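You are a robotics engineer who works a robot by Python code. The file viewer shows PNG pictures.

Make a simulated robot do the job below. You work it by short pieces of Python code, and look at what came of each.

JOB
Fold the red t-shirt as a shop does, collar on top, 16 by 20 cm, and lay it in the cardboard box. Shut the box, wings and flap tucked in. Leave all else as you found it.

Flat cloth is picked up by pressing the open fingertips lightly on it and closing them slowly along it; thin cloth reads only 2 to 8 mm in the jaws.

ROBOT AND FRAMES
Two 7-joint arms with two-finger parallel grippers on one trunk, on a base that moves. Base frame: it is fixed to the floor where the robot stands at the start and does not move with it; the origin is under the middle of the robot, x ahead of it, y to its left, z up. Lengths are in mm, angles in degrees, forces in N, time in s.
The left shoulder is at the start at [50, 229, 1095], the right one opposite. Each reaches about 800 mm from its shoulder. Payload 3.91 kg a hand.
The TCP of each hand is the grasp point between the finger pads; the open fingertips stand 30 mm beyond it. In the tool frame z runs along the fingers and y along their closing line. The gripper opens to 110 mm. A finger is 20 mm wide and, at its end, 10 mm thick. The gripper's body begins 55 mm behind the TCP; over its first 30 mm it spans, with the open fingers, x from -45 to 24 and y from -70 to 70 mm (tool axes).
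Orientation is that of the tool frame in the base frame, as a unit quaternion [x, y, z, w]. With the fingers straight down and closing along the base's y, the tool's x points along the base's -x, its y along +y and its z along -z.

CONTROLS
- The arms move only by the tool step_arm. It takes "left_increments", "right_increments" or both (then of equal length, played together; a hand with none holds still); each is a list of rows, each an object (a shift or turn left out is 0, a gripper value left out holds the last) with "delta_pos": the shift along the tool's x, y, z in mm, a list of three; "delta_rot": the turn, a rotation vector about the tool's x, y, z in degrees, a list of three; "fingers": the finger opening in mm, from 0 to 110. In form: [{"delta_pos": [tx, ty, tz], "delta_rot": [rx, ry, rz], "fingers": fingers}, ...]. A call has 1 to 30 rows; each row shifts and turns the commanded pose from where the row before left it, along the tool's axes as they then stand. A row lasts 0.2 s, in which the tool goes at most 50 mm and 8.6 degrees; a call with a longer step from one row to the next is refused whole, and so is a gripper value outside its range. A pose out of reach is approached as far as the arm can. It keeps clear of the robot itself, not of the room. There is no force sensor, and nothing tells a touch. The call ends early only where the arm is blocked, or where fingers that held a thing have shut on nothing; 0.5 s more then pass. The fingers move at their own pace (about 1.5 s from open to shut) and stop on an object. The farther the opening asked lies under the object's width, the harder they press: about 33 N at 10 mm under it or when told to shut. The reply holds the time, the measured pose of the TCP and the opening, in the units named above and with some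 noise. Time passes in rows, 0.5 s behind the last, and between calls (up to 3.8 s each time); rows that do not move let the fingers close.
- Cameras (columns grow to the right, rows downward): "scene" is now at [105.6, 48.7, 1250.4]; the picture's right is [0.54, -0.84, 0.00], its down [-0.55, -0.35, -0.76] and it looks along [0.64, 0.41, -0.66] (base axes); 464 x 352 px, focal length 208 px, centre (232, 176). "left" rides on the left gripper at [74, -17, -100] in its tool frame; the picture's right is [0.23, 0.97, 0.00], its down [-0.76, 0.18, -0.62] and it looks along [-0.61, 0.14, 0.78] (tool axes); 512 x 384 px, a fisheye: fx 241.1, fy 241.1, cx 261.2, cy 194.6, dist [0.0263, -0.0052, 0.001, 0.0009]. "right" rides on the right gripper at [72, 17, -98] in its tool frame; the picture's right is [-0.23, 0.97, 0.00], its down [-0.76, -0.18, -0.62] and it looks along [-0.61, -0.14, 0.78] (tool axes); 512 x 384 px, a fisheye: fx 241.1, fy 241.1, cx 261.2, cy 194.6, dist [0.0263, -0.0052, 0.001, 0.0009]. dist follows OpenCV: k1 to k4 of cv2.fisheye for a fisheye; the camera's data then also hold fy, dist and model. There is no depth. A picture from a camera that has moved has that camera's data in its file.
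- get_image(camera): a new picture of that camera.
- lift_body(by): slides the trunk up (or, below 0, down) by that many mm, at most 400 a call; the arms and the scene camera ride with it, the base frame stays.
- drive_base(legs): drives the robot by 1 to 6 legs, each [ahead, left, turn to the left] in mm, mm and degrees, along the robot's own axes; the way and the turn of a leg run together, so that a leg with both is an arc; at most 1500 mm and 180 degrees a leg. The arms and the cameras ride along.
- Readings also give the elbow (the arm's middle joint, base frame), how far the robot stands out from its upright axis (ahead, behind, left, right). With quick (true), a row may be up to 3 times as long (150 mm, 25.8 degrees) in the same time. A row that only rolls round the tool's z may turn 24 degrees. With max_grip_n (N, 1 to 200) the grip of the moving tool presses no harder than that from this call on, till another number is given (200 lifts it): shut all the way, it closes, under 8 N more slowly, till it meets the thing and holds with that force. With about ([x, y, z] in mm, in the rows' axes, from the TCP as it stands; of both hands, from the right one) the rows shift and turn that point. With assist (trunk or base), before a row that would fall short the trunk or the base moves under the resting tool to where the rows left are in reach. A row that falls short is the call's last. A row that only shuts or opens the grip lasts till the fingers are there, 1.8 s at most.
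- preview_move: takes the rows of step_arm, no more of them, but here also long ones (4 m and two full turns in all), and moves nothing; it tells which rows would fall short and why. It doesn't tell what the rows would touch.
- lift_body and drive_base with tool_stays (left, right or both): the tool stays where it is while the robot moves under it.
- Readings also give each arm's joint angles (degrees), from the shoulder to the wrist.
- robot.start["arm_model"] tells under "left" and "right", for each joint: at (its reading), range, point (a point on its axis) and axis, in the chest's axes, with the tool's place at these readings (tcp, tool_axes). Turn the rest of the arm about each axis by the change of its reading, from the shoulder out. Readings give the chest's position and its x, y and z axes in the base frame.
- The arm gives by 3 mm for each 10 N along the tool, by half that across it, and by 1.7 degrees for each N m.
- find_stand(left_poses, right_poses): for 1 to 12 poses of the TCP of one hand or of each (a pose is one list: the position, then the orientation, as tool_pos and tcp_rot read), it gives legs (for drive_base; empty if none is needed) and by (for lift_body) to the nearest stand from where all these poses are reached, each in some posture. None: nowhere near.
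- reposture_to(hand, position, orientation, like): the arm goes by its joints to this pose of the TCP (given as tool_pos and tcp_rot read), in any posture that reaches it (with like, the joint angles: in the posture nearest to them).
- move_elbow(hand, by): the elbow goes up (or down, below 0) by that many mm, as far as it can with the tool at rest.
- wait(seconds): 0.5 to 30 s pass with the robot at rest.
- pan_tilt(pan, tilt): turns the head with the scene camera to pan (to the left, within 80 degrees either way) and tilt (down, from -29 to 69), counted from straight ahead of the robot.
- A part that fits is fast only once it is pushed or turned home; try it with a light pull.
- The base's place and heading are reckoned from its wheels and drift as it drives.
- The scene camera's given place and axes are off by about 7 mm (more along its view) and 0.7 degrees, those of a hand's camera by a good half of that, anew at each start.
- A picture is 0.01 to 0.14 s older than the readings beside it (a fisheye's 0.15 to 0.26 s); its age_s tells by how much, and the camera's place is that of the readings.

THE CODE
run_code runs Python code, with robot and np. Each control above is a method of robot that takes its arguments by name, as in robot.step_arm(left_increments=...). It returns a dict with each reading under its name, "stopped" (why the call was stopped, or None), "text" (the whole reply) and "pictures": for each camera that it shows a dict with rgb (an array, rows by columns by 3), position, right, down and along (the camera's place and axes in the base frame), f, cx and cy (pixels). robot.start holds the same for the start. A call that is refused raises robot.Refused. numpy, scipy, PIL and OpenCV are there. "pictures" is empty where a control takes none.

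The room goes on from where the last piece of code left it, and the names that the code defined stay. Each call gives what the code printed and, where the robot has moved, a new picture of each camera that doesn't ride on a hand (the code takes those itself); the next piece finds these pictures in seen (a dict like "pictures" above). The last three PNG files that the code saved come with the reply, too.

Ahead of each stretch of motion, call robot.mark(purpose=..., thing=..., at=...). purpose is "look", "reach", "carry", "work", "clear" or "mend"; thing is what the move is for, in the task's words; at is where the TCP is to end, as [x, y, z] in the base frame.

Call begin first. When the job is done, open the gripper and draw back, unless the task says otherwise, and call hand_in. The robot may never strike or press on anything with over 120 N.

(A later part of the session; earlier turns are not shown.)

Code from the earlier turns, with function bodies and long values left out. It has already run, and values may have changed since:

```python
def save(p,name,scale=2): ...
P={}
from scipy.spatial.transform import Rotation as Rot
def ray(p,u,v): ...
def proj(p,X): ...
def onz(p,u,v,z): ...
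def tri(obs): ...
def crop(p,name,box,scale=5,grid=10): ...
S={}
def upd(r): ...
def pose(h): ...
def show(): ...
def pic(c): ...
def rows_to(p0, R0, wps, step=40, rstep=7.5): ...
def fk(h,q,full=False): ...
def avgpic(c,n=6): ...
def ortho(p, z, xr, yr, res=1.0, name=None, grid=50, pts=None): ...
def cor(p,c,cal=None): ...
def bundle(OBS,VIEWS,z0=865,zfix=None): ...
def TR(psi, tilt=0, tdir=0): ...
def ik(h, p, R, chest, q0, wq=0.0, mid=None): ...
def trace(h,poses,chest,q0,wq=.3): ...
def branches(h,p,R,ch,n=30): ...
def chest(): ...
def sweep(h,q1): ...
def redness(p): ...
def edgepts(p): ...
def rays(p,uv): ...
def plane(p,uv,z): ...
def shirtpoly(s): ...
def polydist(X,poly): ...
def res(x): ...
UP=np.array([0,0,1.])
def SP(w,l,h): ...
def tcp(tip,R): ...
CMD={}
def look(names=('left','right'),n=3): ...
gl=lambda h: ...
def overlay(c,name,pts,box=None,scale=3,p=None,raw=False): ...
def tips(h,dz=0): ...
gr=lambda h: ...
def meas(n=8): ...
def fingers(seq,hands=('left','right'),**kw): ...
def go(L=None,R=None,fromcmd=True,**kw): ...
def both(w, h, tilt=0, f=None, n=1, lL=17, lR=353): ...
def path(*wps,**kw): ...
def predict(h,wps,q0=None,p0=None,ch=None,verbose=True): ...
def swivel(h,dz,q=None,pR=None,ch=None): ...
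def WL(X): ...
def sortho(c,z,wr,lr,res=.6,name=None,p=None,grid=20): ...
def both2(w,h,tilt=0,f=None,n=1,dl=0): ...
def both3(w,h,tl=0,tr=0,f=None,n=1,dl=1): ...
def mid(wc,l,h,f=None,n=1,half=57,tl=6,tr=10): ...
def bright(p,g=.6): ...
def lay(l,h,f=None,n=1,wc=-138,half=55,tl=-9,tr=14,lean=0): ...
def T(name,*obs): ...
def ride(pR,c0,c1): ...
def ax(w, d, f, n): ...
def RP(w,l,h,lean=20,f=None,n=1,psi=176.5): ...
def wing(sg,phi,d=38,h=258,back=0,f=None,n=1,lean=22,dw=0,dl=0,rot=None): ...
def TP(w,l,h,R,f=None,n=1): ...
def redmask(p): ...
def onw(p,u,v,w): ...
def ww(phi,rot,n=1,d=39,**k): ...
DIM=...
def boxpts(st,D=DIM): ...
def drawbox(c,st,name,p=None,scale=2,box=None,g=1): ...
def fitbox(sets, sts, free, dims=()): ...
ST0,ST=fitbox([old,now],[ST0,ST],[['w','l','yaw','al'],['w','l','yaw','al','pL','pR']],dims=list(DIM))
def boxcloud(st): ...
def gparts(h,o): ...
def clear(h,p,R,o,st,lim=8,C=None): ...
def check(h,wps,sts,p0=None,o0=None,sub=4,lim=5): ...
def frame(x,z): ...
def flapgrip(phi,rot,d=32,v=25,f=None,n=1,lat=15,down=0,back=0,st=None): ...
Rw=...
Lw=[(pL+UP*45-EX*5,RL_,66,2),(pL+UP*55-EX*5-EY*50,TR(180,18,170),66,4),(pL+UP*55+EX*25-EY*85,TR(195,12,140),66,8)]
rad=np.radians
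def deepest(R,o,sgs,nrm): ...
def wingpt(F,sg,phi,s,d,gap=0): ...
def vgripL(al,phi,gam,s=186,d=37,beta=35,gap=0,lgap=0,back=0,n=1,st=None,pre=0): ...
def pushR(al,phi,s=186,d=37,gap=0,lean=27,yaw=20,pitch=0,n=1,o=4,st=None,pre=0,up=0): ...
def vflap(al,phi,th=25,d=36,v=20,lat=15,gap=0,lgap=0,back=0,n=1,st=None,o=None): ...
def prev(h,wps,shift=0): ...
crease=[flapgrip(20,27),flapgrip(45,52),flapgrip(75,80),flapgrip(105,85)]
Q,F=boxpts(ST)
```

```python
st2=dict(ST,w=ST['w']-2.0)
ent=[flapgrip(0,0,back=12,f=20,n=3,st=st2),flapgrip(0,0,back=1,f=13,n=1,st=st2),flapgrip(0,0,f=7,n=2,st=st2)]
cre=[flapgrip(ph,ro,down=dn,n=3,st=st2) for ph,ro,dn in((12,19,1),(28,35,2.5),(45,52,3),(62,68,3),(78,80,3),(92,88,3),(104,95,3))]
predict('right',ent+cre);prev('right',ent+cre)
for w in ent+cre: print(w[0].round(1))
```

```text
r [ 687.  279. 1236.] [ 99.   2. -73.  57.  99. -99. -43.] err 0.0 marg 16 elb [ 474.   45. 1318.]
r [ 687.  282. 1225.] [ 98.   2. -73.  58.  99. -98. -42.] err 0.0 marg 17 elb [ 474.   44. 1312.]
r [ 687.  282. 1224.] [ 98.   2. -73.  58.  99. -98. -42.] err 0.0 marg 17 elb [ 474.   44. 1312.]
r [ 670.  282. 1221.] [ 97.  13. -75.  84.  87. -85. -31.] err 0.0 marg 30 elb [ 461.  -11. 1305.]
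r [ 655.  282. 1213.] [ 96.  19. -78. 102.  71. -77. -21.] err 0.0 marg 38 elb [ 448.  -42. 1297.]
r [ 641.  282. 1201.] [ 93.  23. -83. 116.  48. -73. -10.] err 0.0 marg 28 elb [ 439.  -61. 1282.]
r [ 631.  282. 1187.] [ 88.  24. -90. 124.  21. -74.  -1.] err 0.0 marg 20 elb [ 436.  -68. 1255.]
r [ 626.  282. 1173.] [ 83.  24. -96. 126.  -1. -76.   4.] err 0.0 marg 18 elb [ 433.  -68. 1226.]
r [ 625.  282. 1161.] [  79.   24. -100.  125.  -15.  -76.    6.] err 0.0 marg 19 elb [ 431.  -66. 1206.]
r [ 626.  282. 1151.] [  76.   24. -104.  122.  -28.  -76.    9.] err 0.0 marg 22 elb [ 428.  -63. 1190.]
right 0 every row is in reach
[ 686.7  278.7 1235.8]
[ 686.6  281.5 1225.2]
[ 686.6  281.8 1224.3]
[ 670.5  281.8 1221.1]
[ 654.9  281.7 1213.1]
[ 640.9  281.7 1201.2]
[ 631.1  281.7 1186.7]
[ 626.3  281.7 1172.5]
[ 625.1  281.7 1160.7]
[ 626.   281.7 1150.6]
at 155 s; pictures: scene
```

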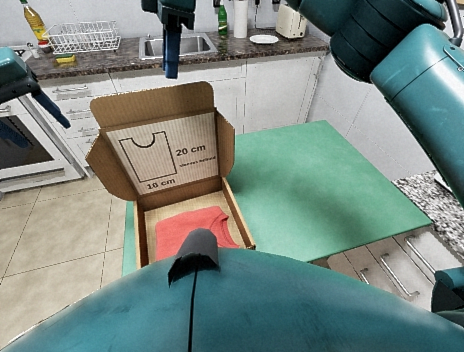

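```python
robot.mark(purpose='reach',thing='flap of the cardboard box',at=[float(x) for x in ent[-1][0]])
go(None,ent)
robot.mark(purpose='work',thing='flap of the cardboard box',at=[float(x) for x in cre[-1][0]])
go(None,cre[:4])
st=dict(ST,pF=62)
look();p=avgpic('scene');drawbox('right',st,'right.png');drawbox('left',st,'left.png');drawbox('scene',st,'scene.png')
```

```text
right at [ 685.4  280.5 1225.7] err [-1.2 -1.3  1.4] rot [-0.   0.1 -0. ] grip 7.3 q [99.0, 2.0, -74.0, 58.0, 100.0, -98.0, -42.0] elb [474.0, 42.0, 1314.0]
right at [ 628.   280.7 1190.7] err [-3.1 -1.   4. ] rot [ 0.1 -0.4  0.4] grip 8.0 q [89.0, 25.0, -90.0, 125.0, 21.0, -74.0, -1.0] elb [435.0, -70.0, 1257.0]
at 160 s; pictures: scene, right.png, left.png, scene.png
```

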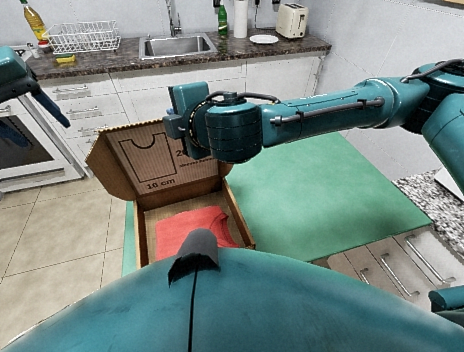

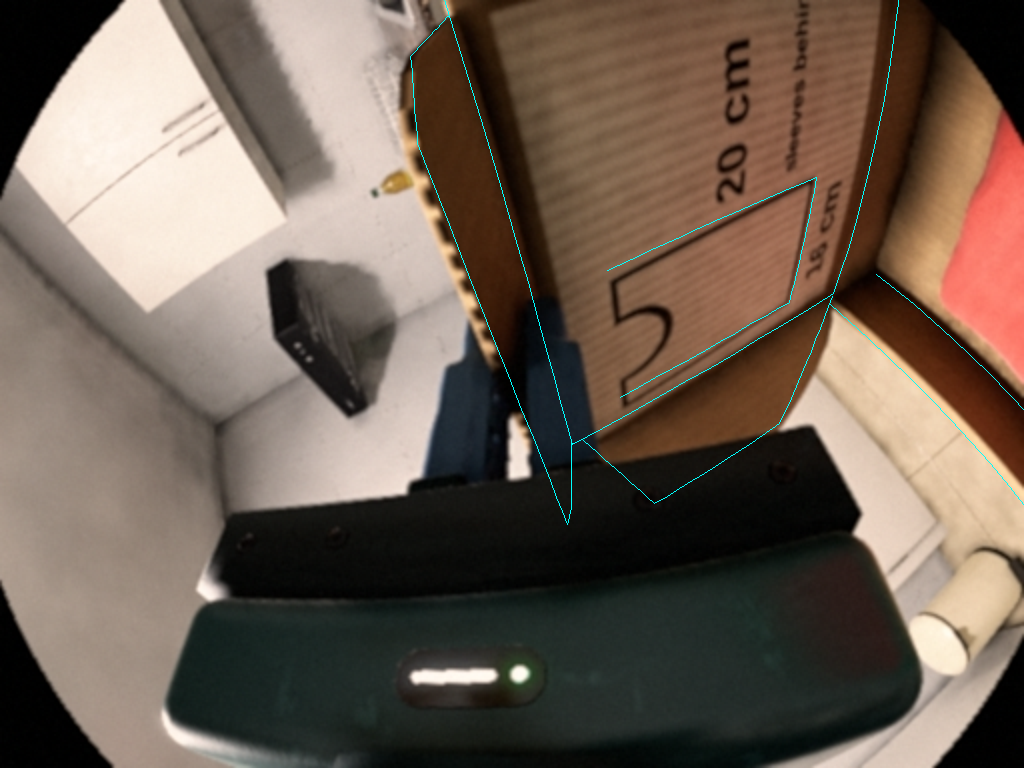

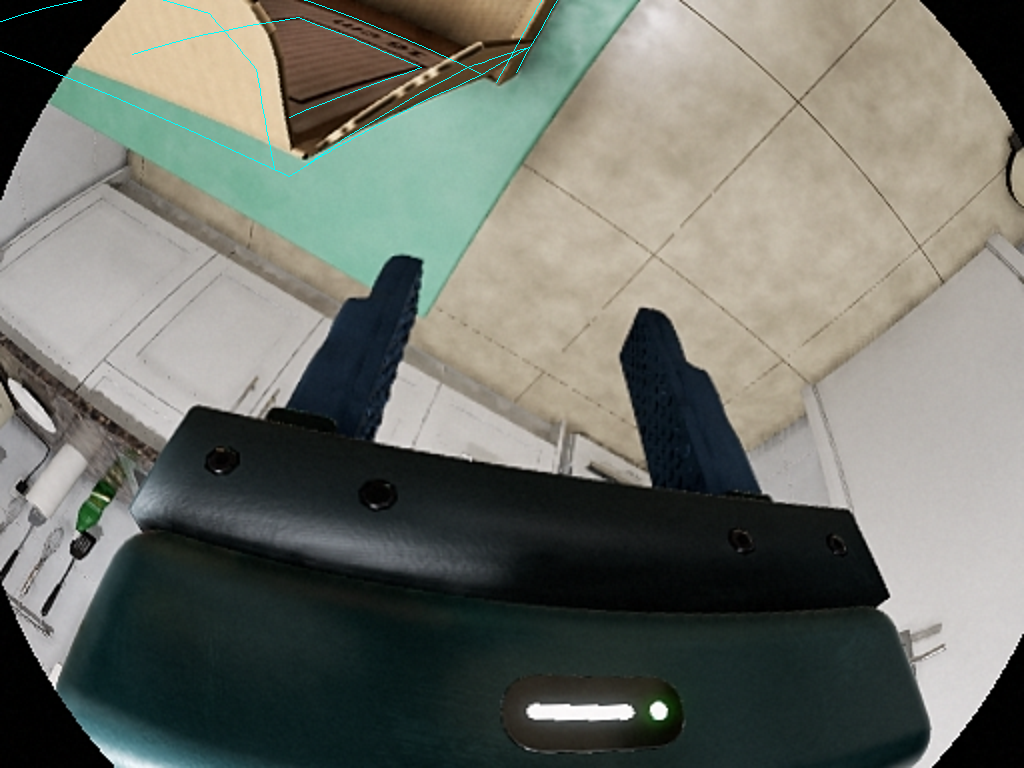

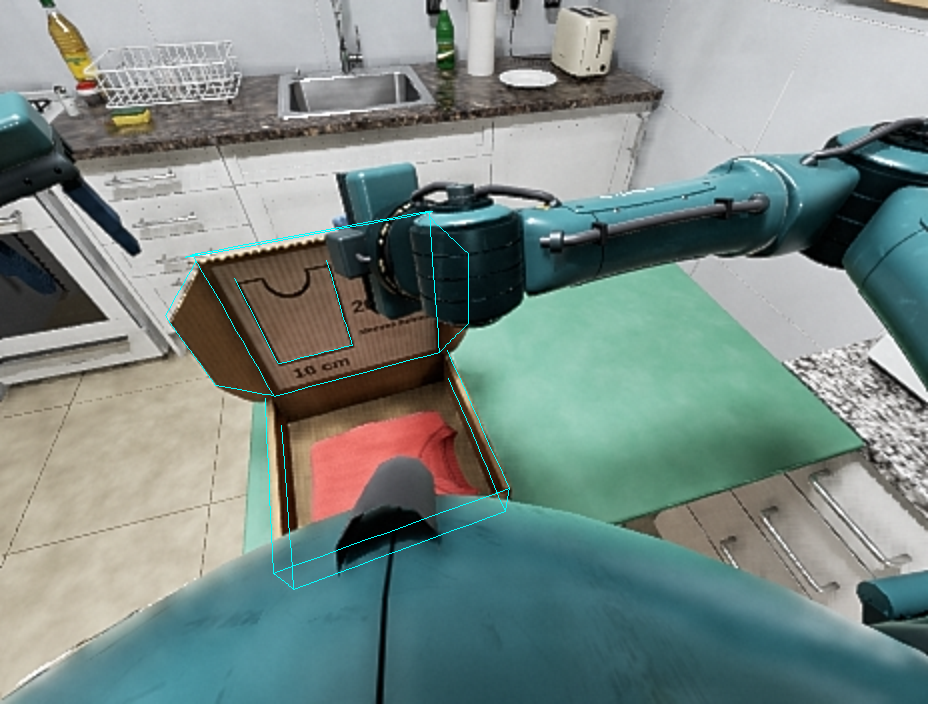

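```python
go(None,cre[4:])
st=dict(ST,pF=100,al=89)
look();p=avgpic('scene');drawbox('right',st,'right.png');drawbox('left',st,'left.png');drawbox('scene',st,'scene.png')
```

```text
right at [ 621.8  280.8 1155.6] err [-4.2 -0.9  5. ] rot [ 0.2 -0.5  0.4] grip 8.4 q [77.0, 24.0, -104.0, 124.0, -28.0, -77.0, 9.0] elb [428.0, -66.0, 1192.0]
at 162 s; pictures: scene, right.png, left.png, scene.png
```

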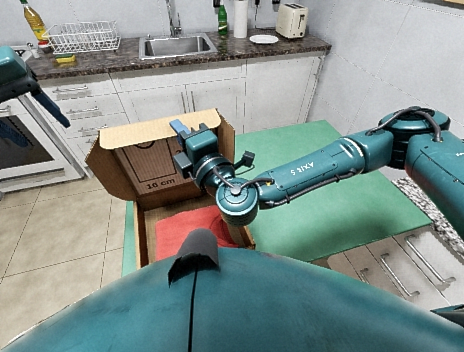

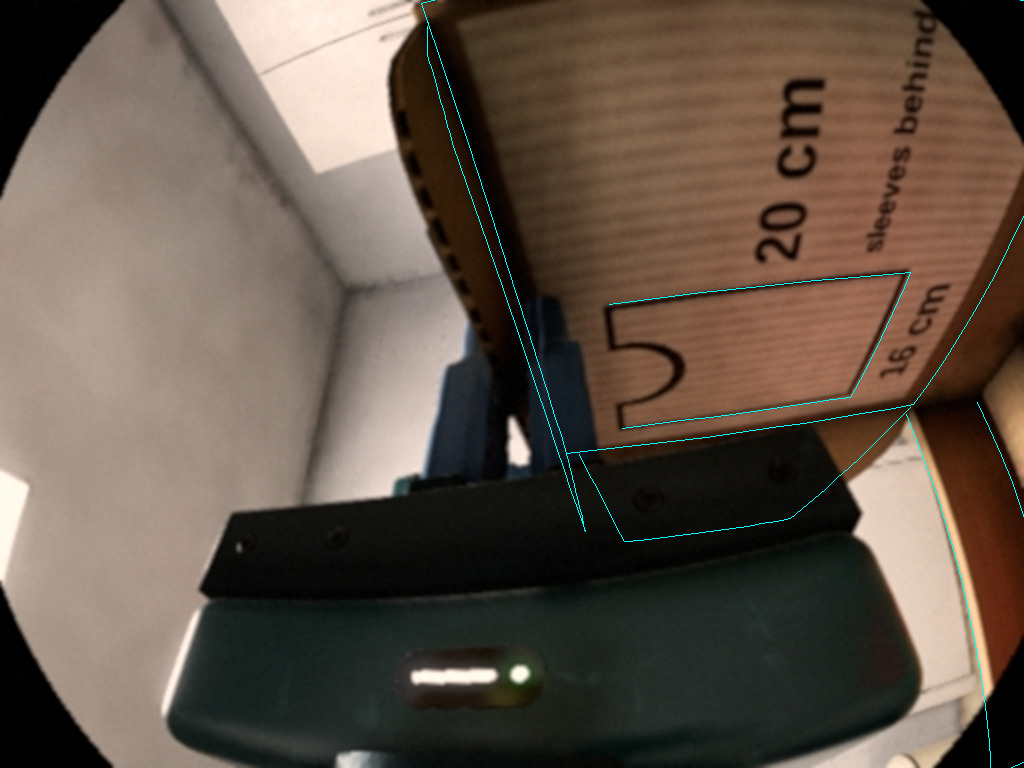

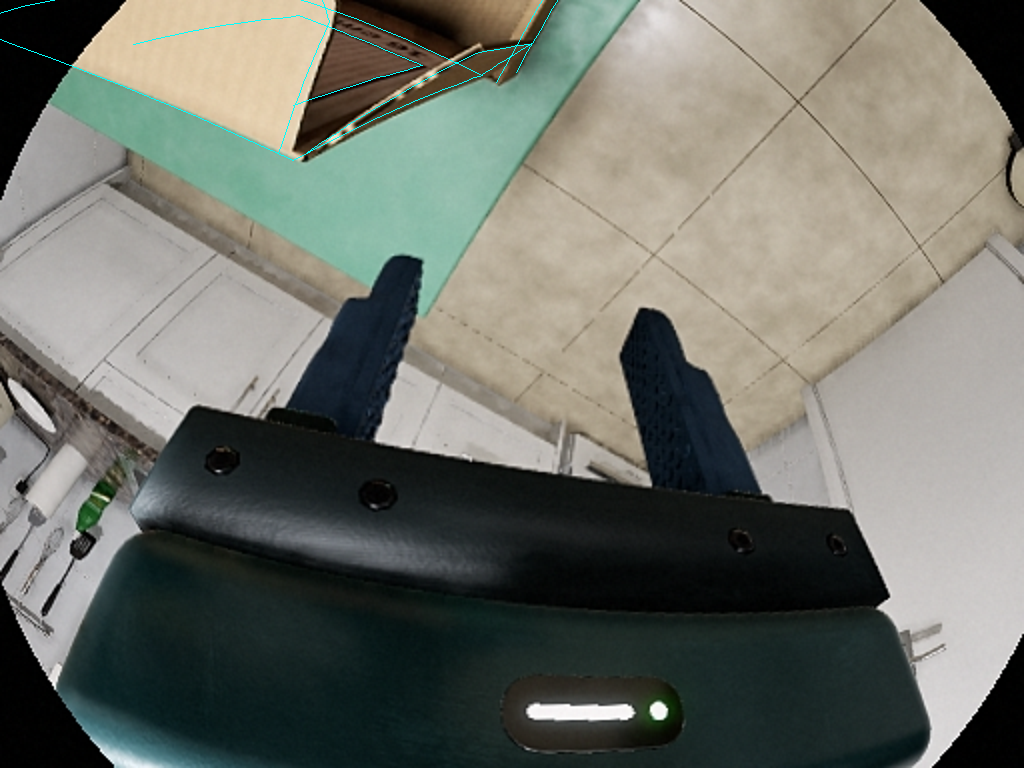

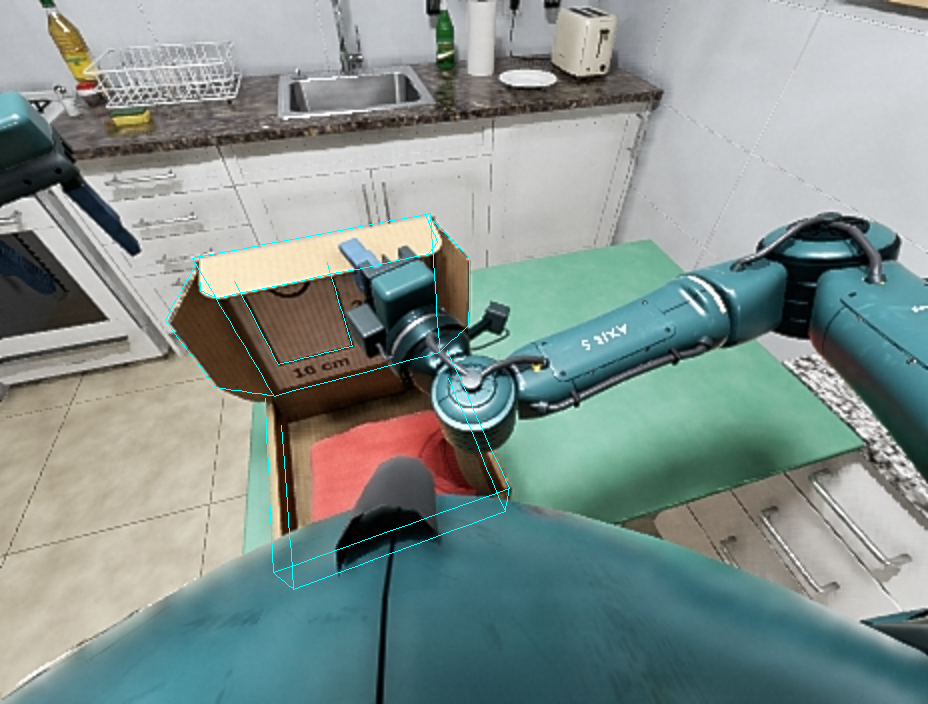

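```python
st3=dict(ST,pF=47)
def sh(w,dv,f=None,n=None): return (np.array(w[0])+dv,w[1],w[2] if f is None else f,w[3] if n is None else n)
Q,F=boxpts(ST);U,V=F['U'],F['V']
for g0 in(25,30,35,40):
    w=vgripL(90.5,55,g0,gap=4,lgap=4,st=st3);print(g0,round(w[2]),clear('left',w[0],w[1],w[2],st3,10))
    w=vgripL(90.5,96,g0,st=st3);print('   ',round(w[2]),clear('left',w[0],w[1],w[2],dict(st3,pL=96),10))
als=np.linspace(90.5,19,9);gs=np.linspace(33,75,9)
for a,g in zip(als,gs):
    s_=dict(st3,al=a,pL=96,pR=96);w=vgripL(a,96,g,st=st3);wr=pushR(a,96,st=st3)
    print(round(a),clear('left',w[0],w[1],w[2],s_,9),'|',clear('right',wr[0],wr[1],wr[2],s_,9))
def backstop(gap=0,h=42,v=15,lean=0,latl=0,o=90,n=1,up=0,st=None):
    Q,F=boxpts(st or ST);a=(UP*np.cos(rad(lean))-F['U']*np.sin(rad(lean)))*np.cos(rad(latl))-F['V']*np.sin(rad(latl));R=frame(-F['U'],-a)
    tip=F['B'](1.5+10.5+gap+(69-h)*np.tan(rad(lean)),v,h+up)
    return (tcp(tip,R),R,o,n)
hd=rad(S['robot x, y, heading'][2]);bk=-np.array([np.cos(hd),np.sin(hd),0,0])
qL=predict('left',[vgripL(90.5,96,33),vgripL(55,96,55),vgripL(19,96,75)]);qR=predict('right',[flapgrip(50,55),pushR(90.5,96),pushR(55,96),pushR(19,96)])
for s_ in(60,80,100):
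    ch=chest()+bk*s_;print('--',s_)
    predict('left',[vgripL(19,96,75),backstop(gap=15,up=60),backstop()],q0=qL,p0=vgripL(19,96,75)[:2],ch=ch)
    predict('right',[pushR(19,96,gap=15,up=60),vflap(19,47,gap=3,back=30),vflap(19,47,gap=3),vflap(15,106),vflap(9.5,102)],q0=qR,p0=pushR(19,96)[:2],ch=ch)
```

```text
25 56 [('f-', 'lid', 2.7), ('F-', 'lid', 9.3), ('f+', 'wingL', 2.6), ('F+', 'wingL', 9.9)]
    66 [('f-', 'lid', -0.0), ('F-', 'lid', 5.4), ('f+', 'wingL', -0.0), ('F+', 'wingL', 3.0)]
30 56 [('f-', 'lid', 2.7), ('f+', 'wingL', 2.6)]
    66 [('f-', 'lid', 0.1), ('F-', 'lid', 6.9), ('f+', 'wingL', 0.1), ('F+', 'wingL', 4.1)]
35 56 [('f-', 'lid', 2.8), ('f+', 'wingL', 2.6)]
    66 [('f-', 'lid', 0.2), ('F-', 'lid', 7.9), ('f+', 'wingL', 0.2), ('F+', 'wingL', 4.5)]
40 56 [('f-', 'lid', 2.9), ('f+', 'wingL', 2.7)]
    66 [('f-', 'lid', 0.3), ('F-', 'lid', 9.1), ('f+', 'wingL', 0.2), ('F+', 'wingL', 5.2)]
90 [('f-', 'lid', 0.2), ('F-', 'lid', 7.6), ('f+', 'wingL', 0.1), ('F+', 'wingL', 4.3)] | [('f+', 'wingR', -0.6), ('f-', 'wingR', 1.6), ('F+', 'wingR', 5.5)]
82 [('f-', 'lid', 0.3), ('F-', 'lid', 8.8), ('f+', 'wingL', 0.1), ('F+', 'wingL', 4.9)] | [('f+', 'wingR', -0.8), ('f-', 'wingR', 1.7), ('F+', 'wingR', 5.2)]
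73 [('f-', 'lid', 0.4), ('f+', 'wingL', 0.1), ('F+', 'wingL', 6.0)] | [('f+', 'wingR', -1.1), ('f-', 'wingR', 2.1), ('F+', 'wingR', 4.8)]
64 [('f-', 'lid', 0.5), ('f+', 'wingL', 0.1), ('F+', 'wingL', 6.7)] | [('f+', 'wingR', -1.3), ('f-', 'wingR', 2.0), ('F+', 'wingR', 4.5)]
55 [('f-', 'lid', 0.5), ('f+', 'wingL', 0.1), ('F+', 'wingL', 7.1)] | [('f+', 'wingR', -1.1), ('f-', 'wingR', 1.8), ('F+', 'wingR', 4.1)]
46 [('f-', 'lid', 0.5), ('f+', 'wingL', 0.1), ('F+', 'wingL', 7.9)] | [('f+', 'wingR', -1.0), ('f-', 'wingR', 2.6), ('F+', 'wingR', 4.1)]
37 [('f-', 'lid', 0.5), ('f+', 'wingL', 0.1), ('F+', 'wingL', 8.4)] | [('f+', 'wingR', -0.8), ('f-', 'wingR', 2.4), ('F+', 'wingR', 3.4)]
28 [('f-', 'lid', 0.5), ('f+', 'wingL', 0.1), ('F+', 'wingL', 8.7)] | [('f+', 'wingR', -0.7), ('f-', 'wingR', 2.7), ('F+', 'wingR', 3.6)]
19 [('f-', 'lid', 0.4), ('f+', 'wingL', 0.1)] | [('f+', 'wingR', -0.7), ('f-', 'wingR', 2.5), ('F+', 'wingR', 3.1)]
l [ 688.  420. 1135.] [ 96.  39. -94.  72. 127. -97.  81.] err 0.0 marg 18 elb [ 544.  672. 1286.]
l [ 578.  423. 1093.] [ 91.  62. -93. 115. 115. -69.  85.] err 0.0 marg 29 elb [ 472.  774. 1265.]
l [513. 423. 996.] [  78.   72. -102.  134.   82.  -44.   81.] err 0.0 marg 10 elb [ 429.  805. 1234.]
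r [ 640.  282. 1201.] [ 94.  23. -85. 118.  44. -72.  -8.] err 0.0 marg 26 elb [ 438.  -63. 1284.]
r [ 658.  171. 1136.] [ 86.  29. -76.  82. 105. -84. -27.] err 0.0 marg 31 elb [ 420.  -90. 1248.]
r [ 556.  171. 1081.] [ 79.  43. -79. 109. 100. -74. -16.] err 0.0 marg 35 elb [ 364. -144. 1220.]
r [505. 171. 975.] [ 67.  48. -86. 117.  86. -63. -15.] err 0.0 marg 27 elb [ 330. -157. 1177.]
-- 60
l [513. 423. 996.] [  80.   65. -100.  122.   92.  -45.   73.] err 0.0 marg 22 elb [ 400.  795. 1232.]
l [713. 299. 992.] [  87.    7. -103.   46.   97.  -78.   50.] err 0.0 marg 30 elb [ 509.  513. 1240.]
l [698. 299. 932.] [  81.    7. -105.   47.   94.  -73.   52.] err 0.0 marg 30 elb [ 506.  513. 1210.]
r [ 505.  156. 1033.] [ 74.  46. -81. 106.  98. -71. -23.] err 0.0 marg 38 elb [ 290. -141. 1204.]
r [ 422.  287. 1054.] [ 81.  26. -93. 135.  53. -80.   7.] err 0.0 marg 9 elb [ 369.  -62. 1218.]
r [ 434.  295. 1027.] [ 79.  24. -96. 131.  49. -77.   6.] err 0.0 marg 13 elb [ 371.  -55. 1203.]
r [472. 295. 993.] [ 76.  24. -98. 122.  47. -70.   1.] err 0.0 marg 22 elb [ 368.  -53. 1189.]
r [472. 295. 973.] [  74.   24. -100.  121.   43.  -69.    1.] err 0.0 marg 23 elb [ 366.  -52. 1178.]
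-- 80
l [513. 423. 996.] [  80.   62. -100.  118.   95.  -46.   70.] err 0.0 marg 26 elb [ 390.  791. 1232.]
l [713. 299. 992.] [  86.    1. -103.   33.   98.  -79.   43.] err 0.0 marg 24 elb [ 483.  487. 1234.]
l [698. 299. 932.] [  80.    1. -104.   35.   96.  -74.   45.] err 0.0 marg 24 elb [ 480.  489. 1204.]
r [ 505.  156. 1033.] [ 75.  44. -81. 101.  99. -72. -26.] err 0.0 marg 43 elb [ 280. -130. 1204.]
r [ 422.  287. 1054.] [ 82.  27. -92. 132.  55. -77.   4.] err 0.0 marg 12 elb [ 346.  -63. 1221.]
r [ 434.  295. 1027.] [ 79.  25. -95. 128.  51. -75.   3.] err 0.0 marg 16 elb [ 349.  -55. 1206.]
r [472. 295. 993.] [ 76.  24. -97. 119.  49. -68.  -3.] err 0.0 marg 25 elb [ 349.  -50. 1192.]
r [472. 295. 973.] [ 74.  24. -99. 117.  46. -67.  -3.] err 0.0 marg 27 elb [ 346.  -49. 1180.]
-- 100
l [513. 423. 996.] [ 80.  60. -99. 113.  97. -46.  67.] err 0.0 marg 31 elb [ 379.  786. 1231.]
l [713. 299. 992.] [  83.  -12. -104.    6.  102.  -82.   29.] err 4.3 marg 4 elb [ 439.  427. 1221.]
l [698. 299. 932.] [  77.  -13. -108.    4.  104.  -76.   29.] err 1.8 marg 2 elb [ 430.  423. 1189.]
r [ 505.  156. 1033.] [ 75.  42. -81.  96. 100. -73. -29.] err 0.0 marg 42 elb [ 270. -118. 1204.]
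r [ 422.  287. 1054.] [ 82.  28. -92. 129.  56. -75.  -0.] err 0.0 marg 15 elb [ 325.  -63. 1223.]
r [ 434.  295. 1027.] [ 79.  26. -94. 125.  52. -72.  -1.] err 0.0 marg 19 elb [ 328.  -54. 1208.]
r [472. 295. 993.] [ 77.  24. -97. 115.  51. -66.  -6.] err 0.0 marg 29 elb [ 329.  -46. 1193.]
r [472. 295. 973.] [ 75.  24. -98. 114.  48. -65.  -6.] err 0.0 marg 30 elb [ 327.  -45. 1182.]
at 162 s; pictures: none, as the robot has not moved
```

```python
G0=33
hR=pushR(90.5,62,gap=9,up=6,o=4,st=st3,n=3)
Rw=[flapgrip(82,82,f=16,n=2,st=st2),flapgrip(56,62,f=30,n=3,st=st2),flapgrip(48,50,back=42,v=55,f=30,n=2,st=st2),pushR(90.5,62,gap=28,up=85,o=16,pitch=20,st=st3,n=4),hR]
hL=sh(vgripL(90.5,55,G0,gap=8,lgap=9,st=st3),-V*2+UP*4,n=3)
p0,R0=CMD['left'];mid=sh(hL,-V*42+U*8+UP*30)
def lerp(a,b,s,n=1):
    return (np.array(a[0])+(np.array(b[0])-np.array(a[0]))*s,a[1]*Rot.from_rotvec((a[1].inv()*b[1]).as_rotvec()*s),a[2]+(b[2]-a[2])*s,n)
a0=(p0,R0,66,1)
Lw=[lerp(a0,mid,.15),lerp(a0,mid,.4),lerp(a0,mid,.6),lerp(a0,mid,1),hL]
check('right',Rw,[dict(st3,pF=p) for p in(75,47,47,47,47)],lim=7);check('left',Lw,st3,lim=7)
predict('right',Rw);predict('left',Lw);print(hL[2])
go(Lw,Rw,preview=True)
```

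```text
right 0 {('f-', 'flap'): -5.6, ('F-', 'flap'): -6.1}
right 1 {('f-', 'flap'): -0.1, ('F-', 'flap'): -0.6}
right 2 {('f-', 'flap'): 4.7, ('F-', 'flap'): 6.4}
right 3 {('f+', 'flap'): -1.5}
r [ 626.  282. 1172.] [ 83.  24. -97. 126.  -4. -76.   4.] err 0.0 marg 18 elb [ 433.  -68. 1223.]
r [ 634.  282. 1195.] [ 91.  24. -87. 122.  32. -73.  -4.] err 0.0 marg 22 elb [ 436.  -66. 1269.]
r [ 610.  241. 1230.] [ 97.  31. -80. 123.  57. -75. -12.] err 0.0 marg 21 elb [ 410.  -99. 1301.]
r [ 674.  123. 1223.] [ 92.  38. -71.  89. 101. -78. -32.] err 0.0 marg 37 elb [ 387. -127. 1279.]
r [ 667.  142. 1142.] [ 87.  31. -76.  78. 107. -86. -31.] err 0.0 marg 29 elb [ 415.  -97. 1253.]
l [ 682.  522. 1195.] [108.  60. -92.  99. 104. -93.  70.] err 0.0 marg 22 elb [ 473.  767. 1316.]
l [ 689.  515. 1187.] [106.  55. -93.  90. 111. -97.  71.] err 0.0 marg 18 elb [ 491.  748. 1314.]
l [ 695.  509. 1181.] [ 104.   52.  -93.   82.  116. -100.   72.] err 0.0 marg 15 elb [ 504.  733. 1311.]
l [ 707.  497. 1169.] [  99.   44.  -94.   65.  127. -107.   74.] err 0.0 marg 8 elb [ 529.  699. 1299.]
l [ 699.  455. 1139.] [  96.   42.  -94.   69.  127. -101.   77.] err 0.0 marg 14 elb [ 538.  685. 1287.]
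60.64766760347959
16 rows: every row is in reach
at 162 s; pictures: scene
```

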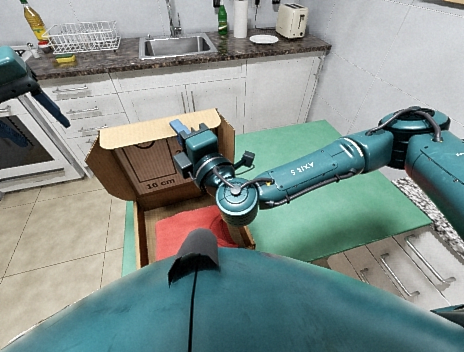

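```python
Rw[2]=flapgrip(48,48,back=44,v=90,f=30,n=3,st=st2);Rw[3]=pushR(90.5,62,gap=30,up=95,o=16,pitch=22,st=st3,n=4)
Rw[3]=sh(Rw[3],-U*14+V*8)
check('right',Rw,[dict(st3,pF=p) for p in(75,47,47,47,47)],lim=9,sub=6)
ok=True
for pf in(42,54):
    check('right',Rw[2:],dict(st3,pF=pf),p0=Rw[1][:2],o0=30,lim=4,sub=6)
```

```text
right 0 {('f-', 'flap'): -6.3, ('F-', 'flap'): -6.0}
right 1 {('f-', 'flap'): -0.3, ('F-', 'flap'): -0.7}
right 2 {('f-', 'flap'): 3.9, ('F-', 'flap'): 4.2}
right 4 {('f+', 'wingR'): 7.1}
right 0 {('f-', 'flap'): -1.1, ('F-', 'flap'): 1.7}
at 162 s; pictures: none, as the robot has not moved
```

```python
robot.mark(purpose='reach',thing='wings of the cardboard box',at=[float(x) for x in hR[0]])
go(Lw,Rw)
st=dict(ST,pF=47)
look();p=avgpic('scene');drawbox('right',st,'right.png');drawbox('left',st,'left.png');drawbox('scene',st,'scene.png',scale=3,box=(50,60,330,300))
```

```text
left at [ 699.   455.5 1138.8] err [0.1 0.4 0.2] rot [ 0.2  0.1 -0. ] grip 59.6 q [96.0, 42.0, -94.0, 69.0, 126.0, -101.0, 77.0] elb [538.0, 686.0, 1287.0]
right at [ 665.   140.1 1142.4] err [-2.  -2.   0.8] rot [0.1 0.2 0.2] grip 3.5 q [88.0, 32.0, -78.0, 78.0, 109.0, -85.0, -32.0] elb [413.0, -100.0, 1259.0]
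at 166 s; pictures: scene, right.png, left.png, scene.png
```

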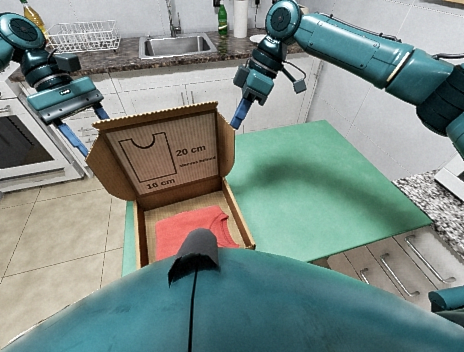

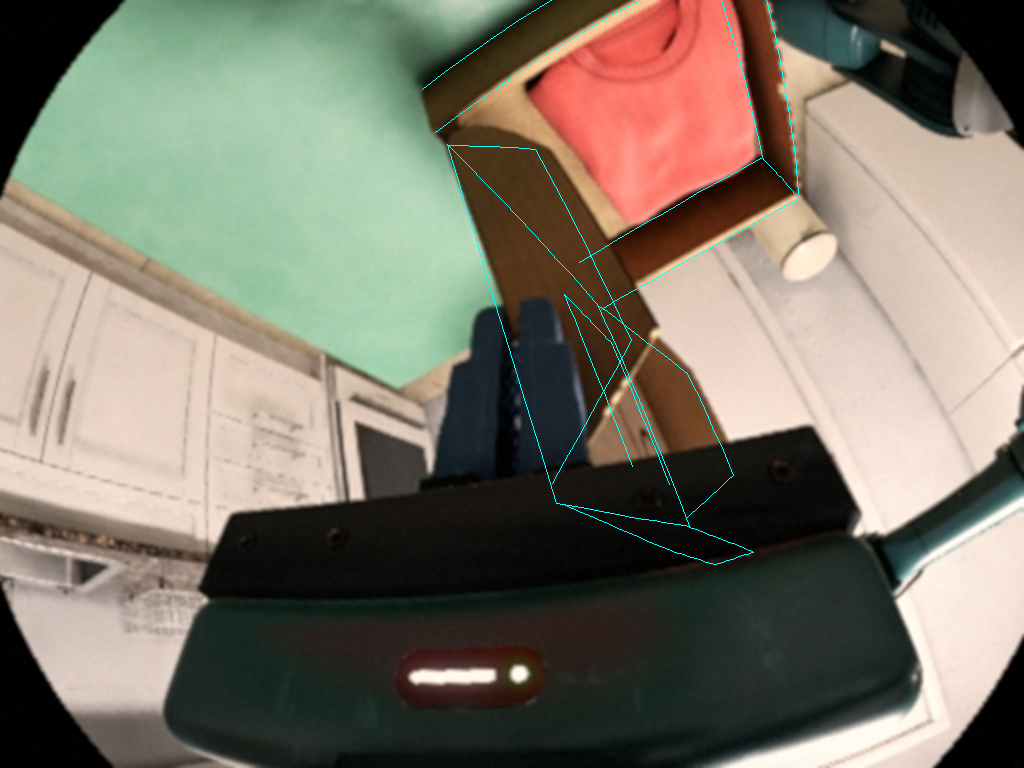

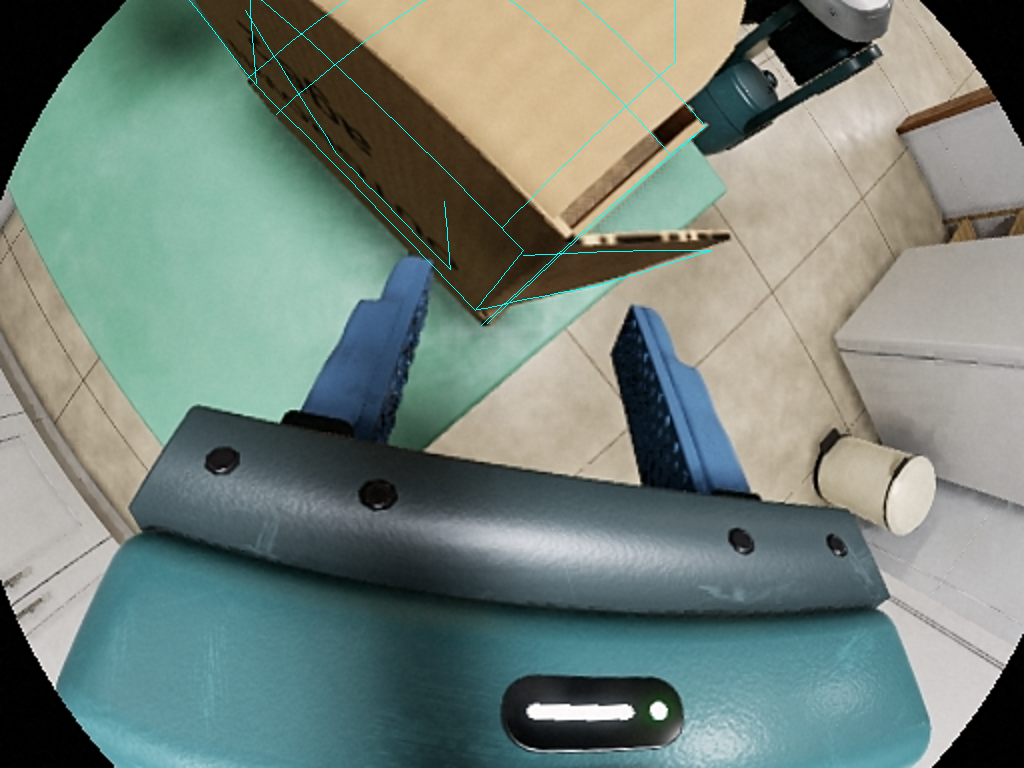

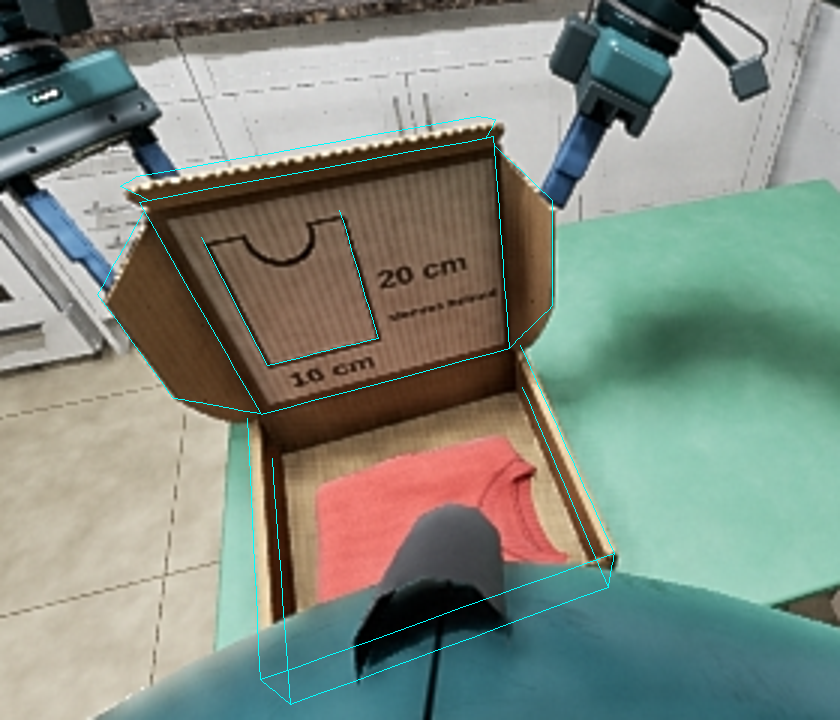

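```python
crop(bright(P['left'],.8),'a.png',(200,30,400,190),5)
crop(bright(P['right'],.7),'b.png',(190,20,420,250),4)
crop(P['scene'],'c.png',(70,80,270,270),5)
```

```text
at 166 s; pictures: a.png, b.png, c.png
```

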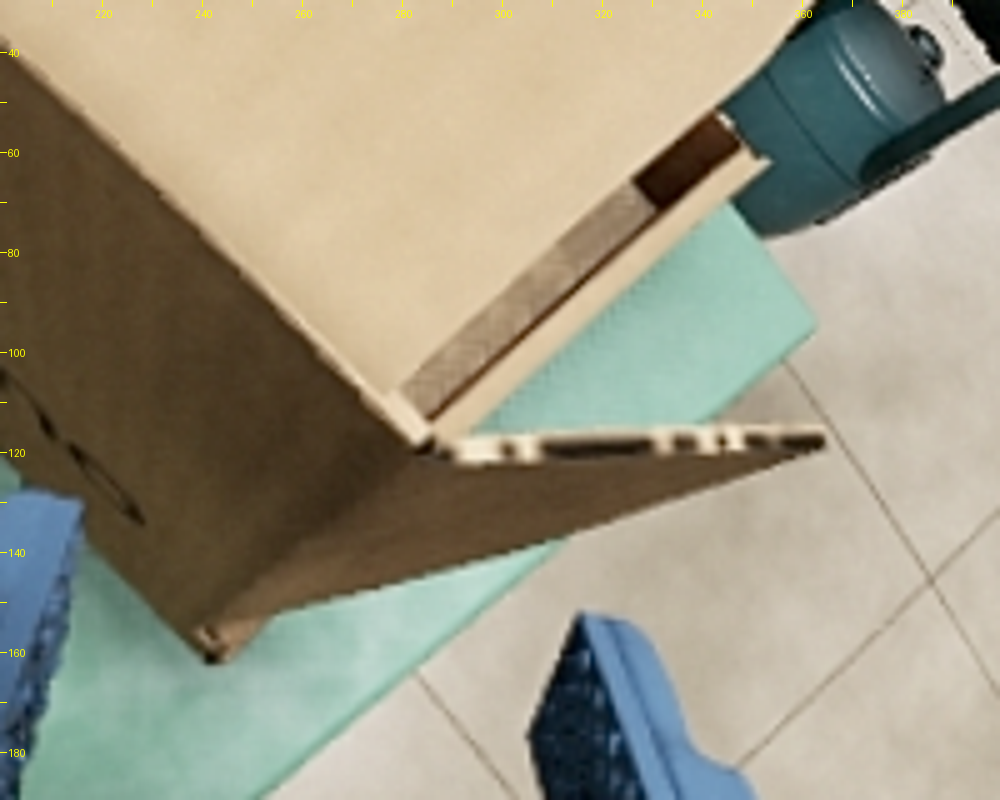

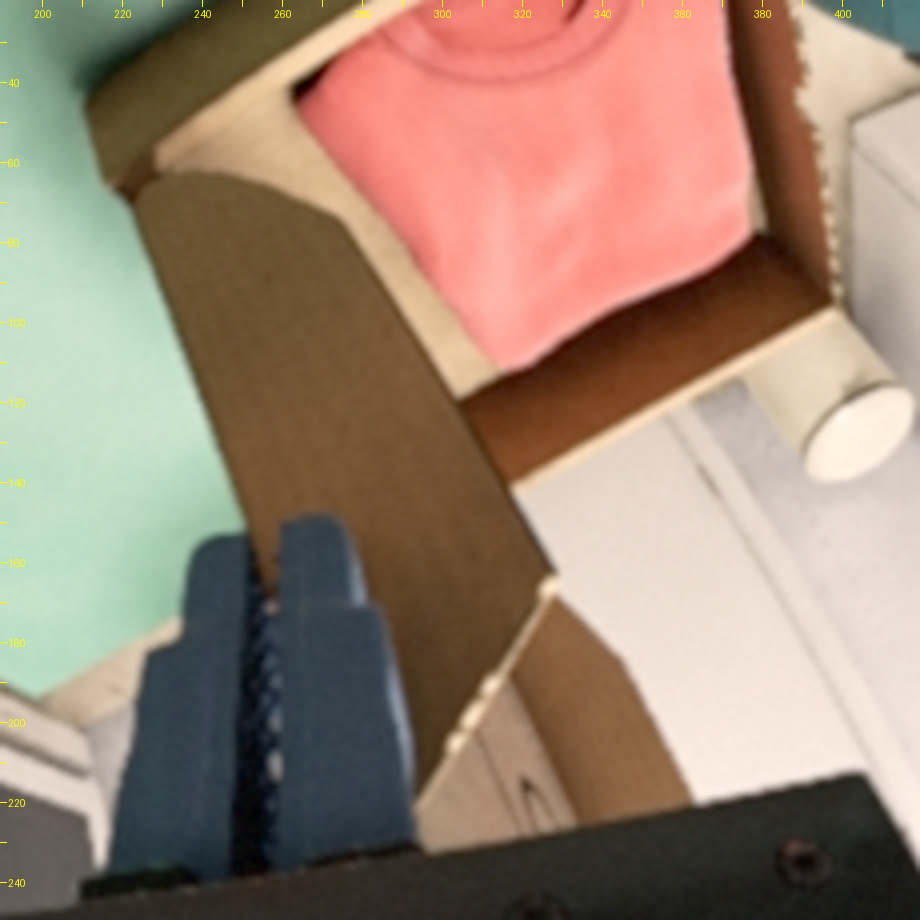

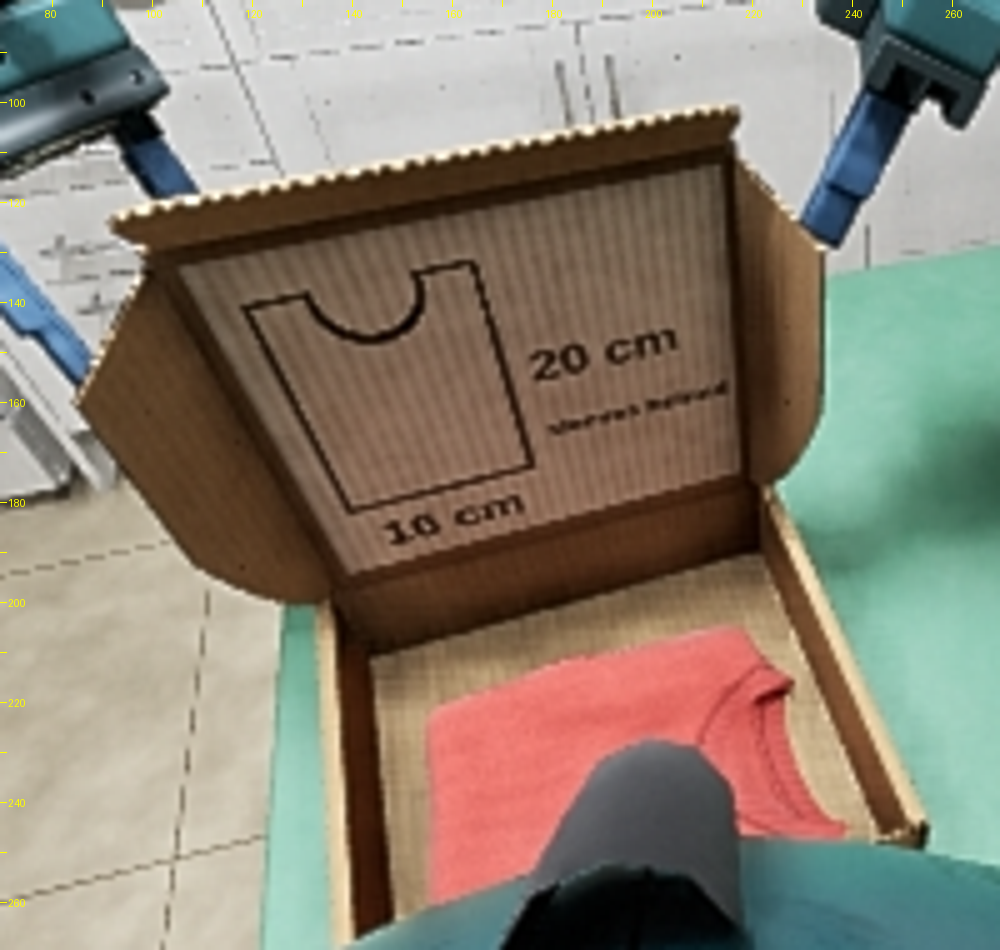

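```python
cl,cr,cs=[cor(P[c],c) for c in('left','right','scene')]
def px(box,sc,x,y): return (box[0]+x/sc-.5,box[1]+y/sc-.5)
A=lambda n,x,y:(cl,n,*px((200,30),5,x,y));B_=lambda n,x,y:(cr,n,*px((190,20),4,x,y));C_=lambda n,x,y:(cs,n,*px((70,80),5,x,y))
oL=[A('lTL',424,440),A('w2L',825,441),A('FtL',770,160),A('BtL',215,663)]
oR=[B_('w2R',554,582),B_('w1R',340,220),B_('FtL',838,312),B_('BbR',85,105),B_('BtR',108,183),B_('w1L',622,660)]
oS=[C_('A',352,512),C_('B',532,464),C_('C',474,262),C_('D',245,308),C_('w2L',78,403),C_('w1L',193,567),C_('w2R',822,251),C_('w1R',821,403),C_('FtR',928,828),C_('lTR',734,145)]
s0=dict(ST,al=88,pF=48)
ST=fitbox([oL+oR+oS],[s0],[['w','l','yaw','al','pL','pR']])[0]
stL=fitbox([oL],[ST],[['w','l','pL']])[0];stR=fitbox([oR],[ST],[['w','l','pR']])[0];stS=fitbox([oS],[ST],[['w','l','al','pL','pR']])[0]
drawbox('right',ST,'right.png');drawbox('left',ST,'left.png');drawbox('scene',ST,'scene.png',scale=3,box=(50,60,330,300))
```

```text
rms 1.5
{'w': 5.0, 'l': -239.8, 'yaw': 3.8, 'al': 88.7, 'pL': 54.8, 'pR': 67.1, 'pF': 48.0}
rms 1.42
{'w': 4.1, 'l': -243.3, 'yaw': 3.8, 'al': 88.7, 'pL': 56.4, 'pR': 67.1, 'pF': 48.0}
rms 0.64
{'w': 5.6, 'l': -240.5, 'yaw': 3.8, 'al': 88.7, 'pL': 54.8, 'pR': 68.3, 'pF': 48.0}
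rms 1.3
{'w': 5.1, 'l': -238.1, 'yaw': 3.8, 'al': 88.6, 'pL': 55.3, 'pR': 66.6, 'pF': 48.0}
at 166 s; pictures: right.png, left.png, scene.png
```

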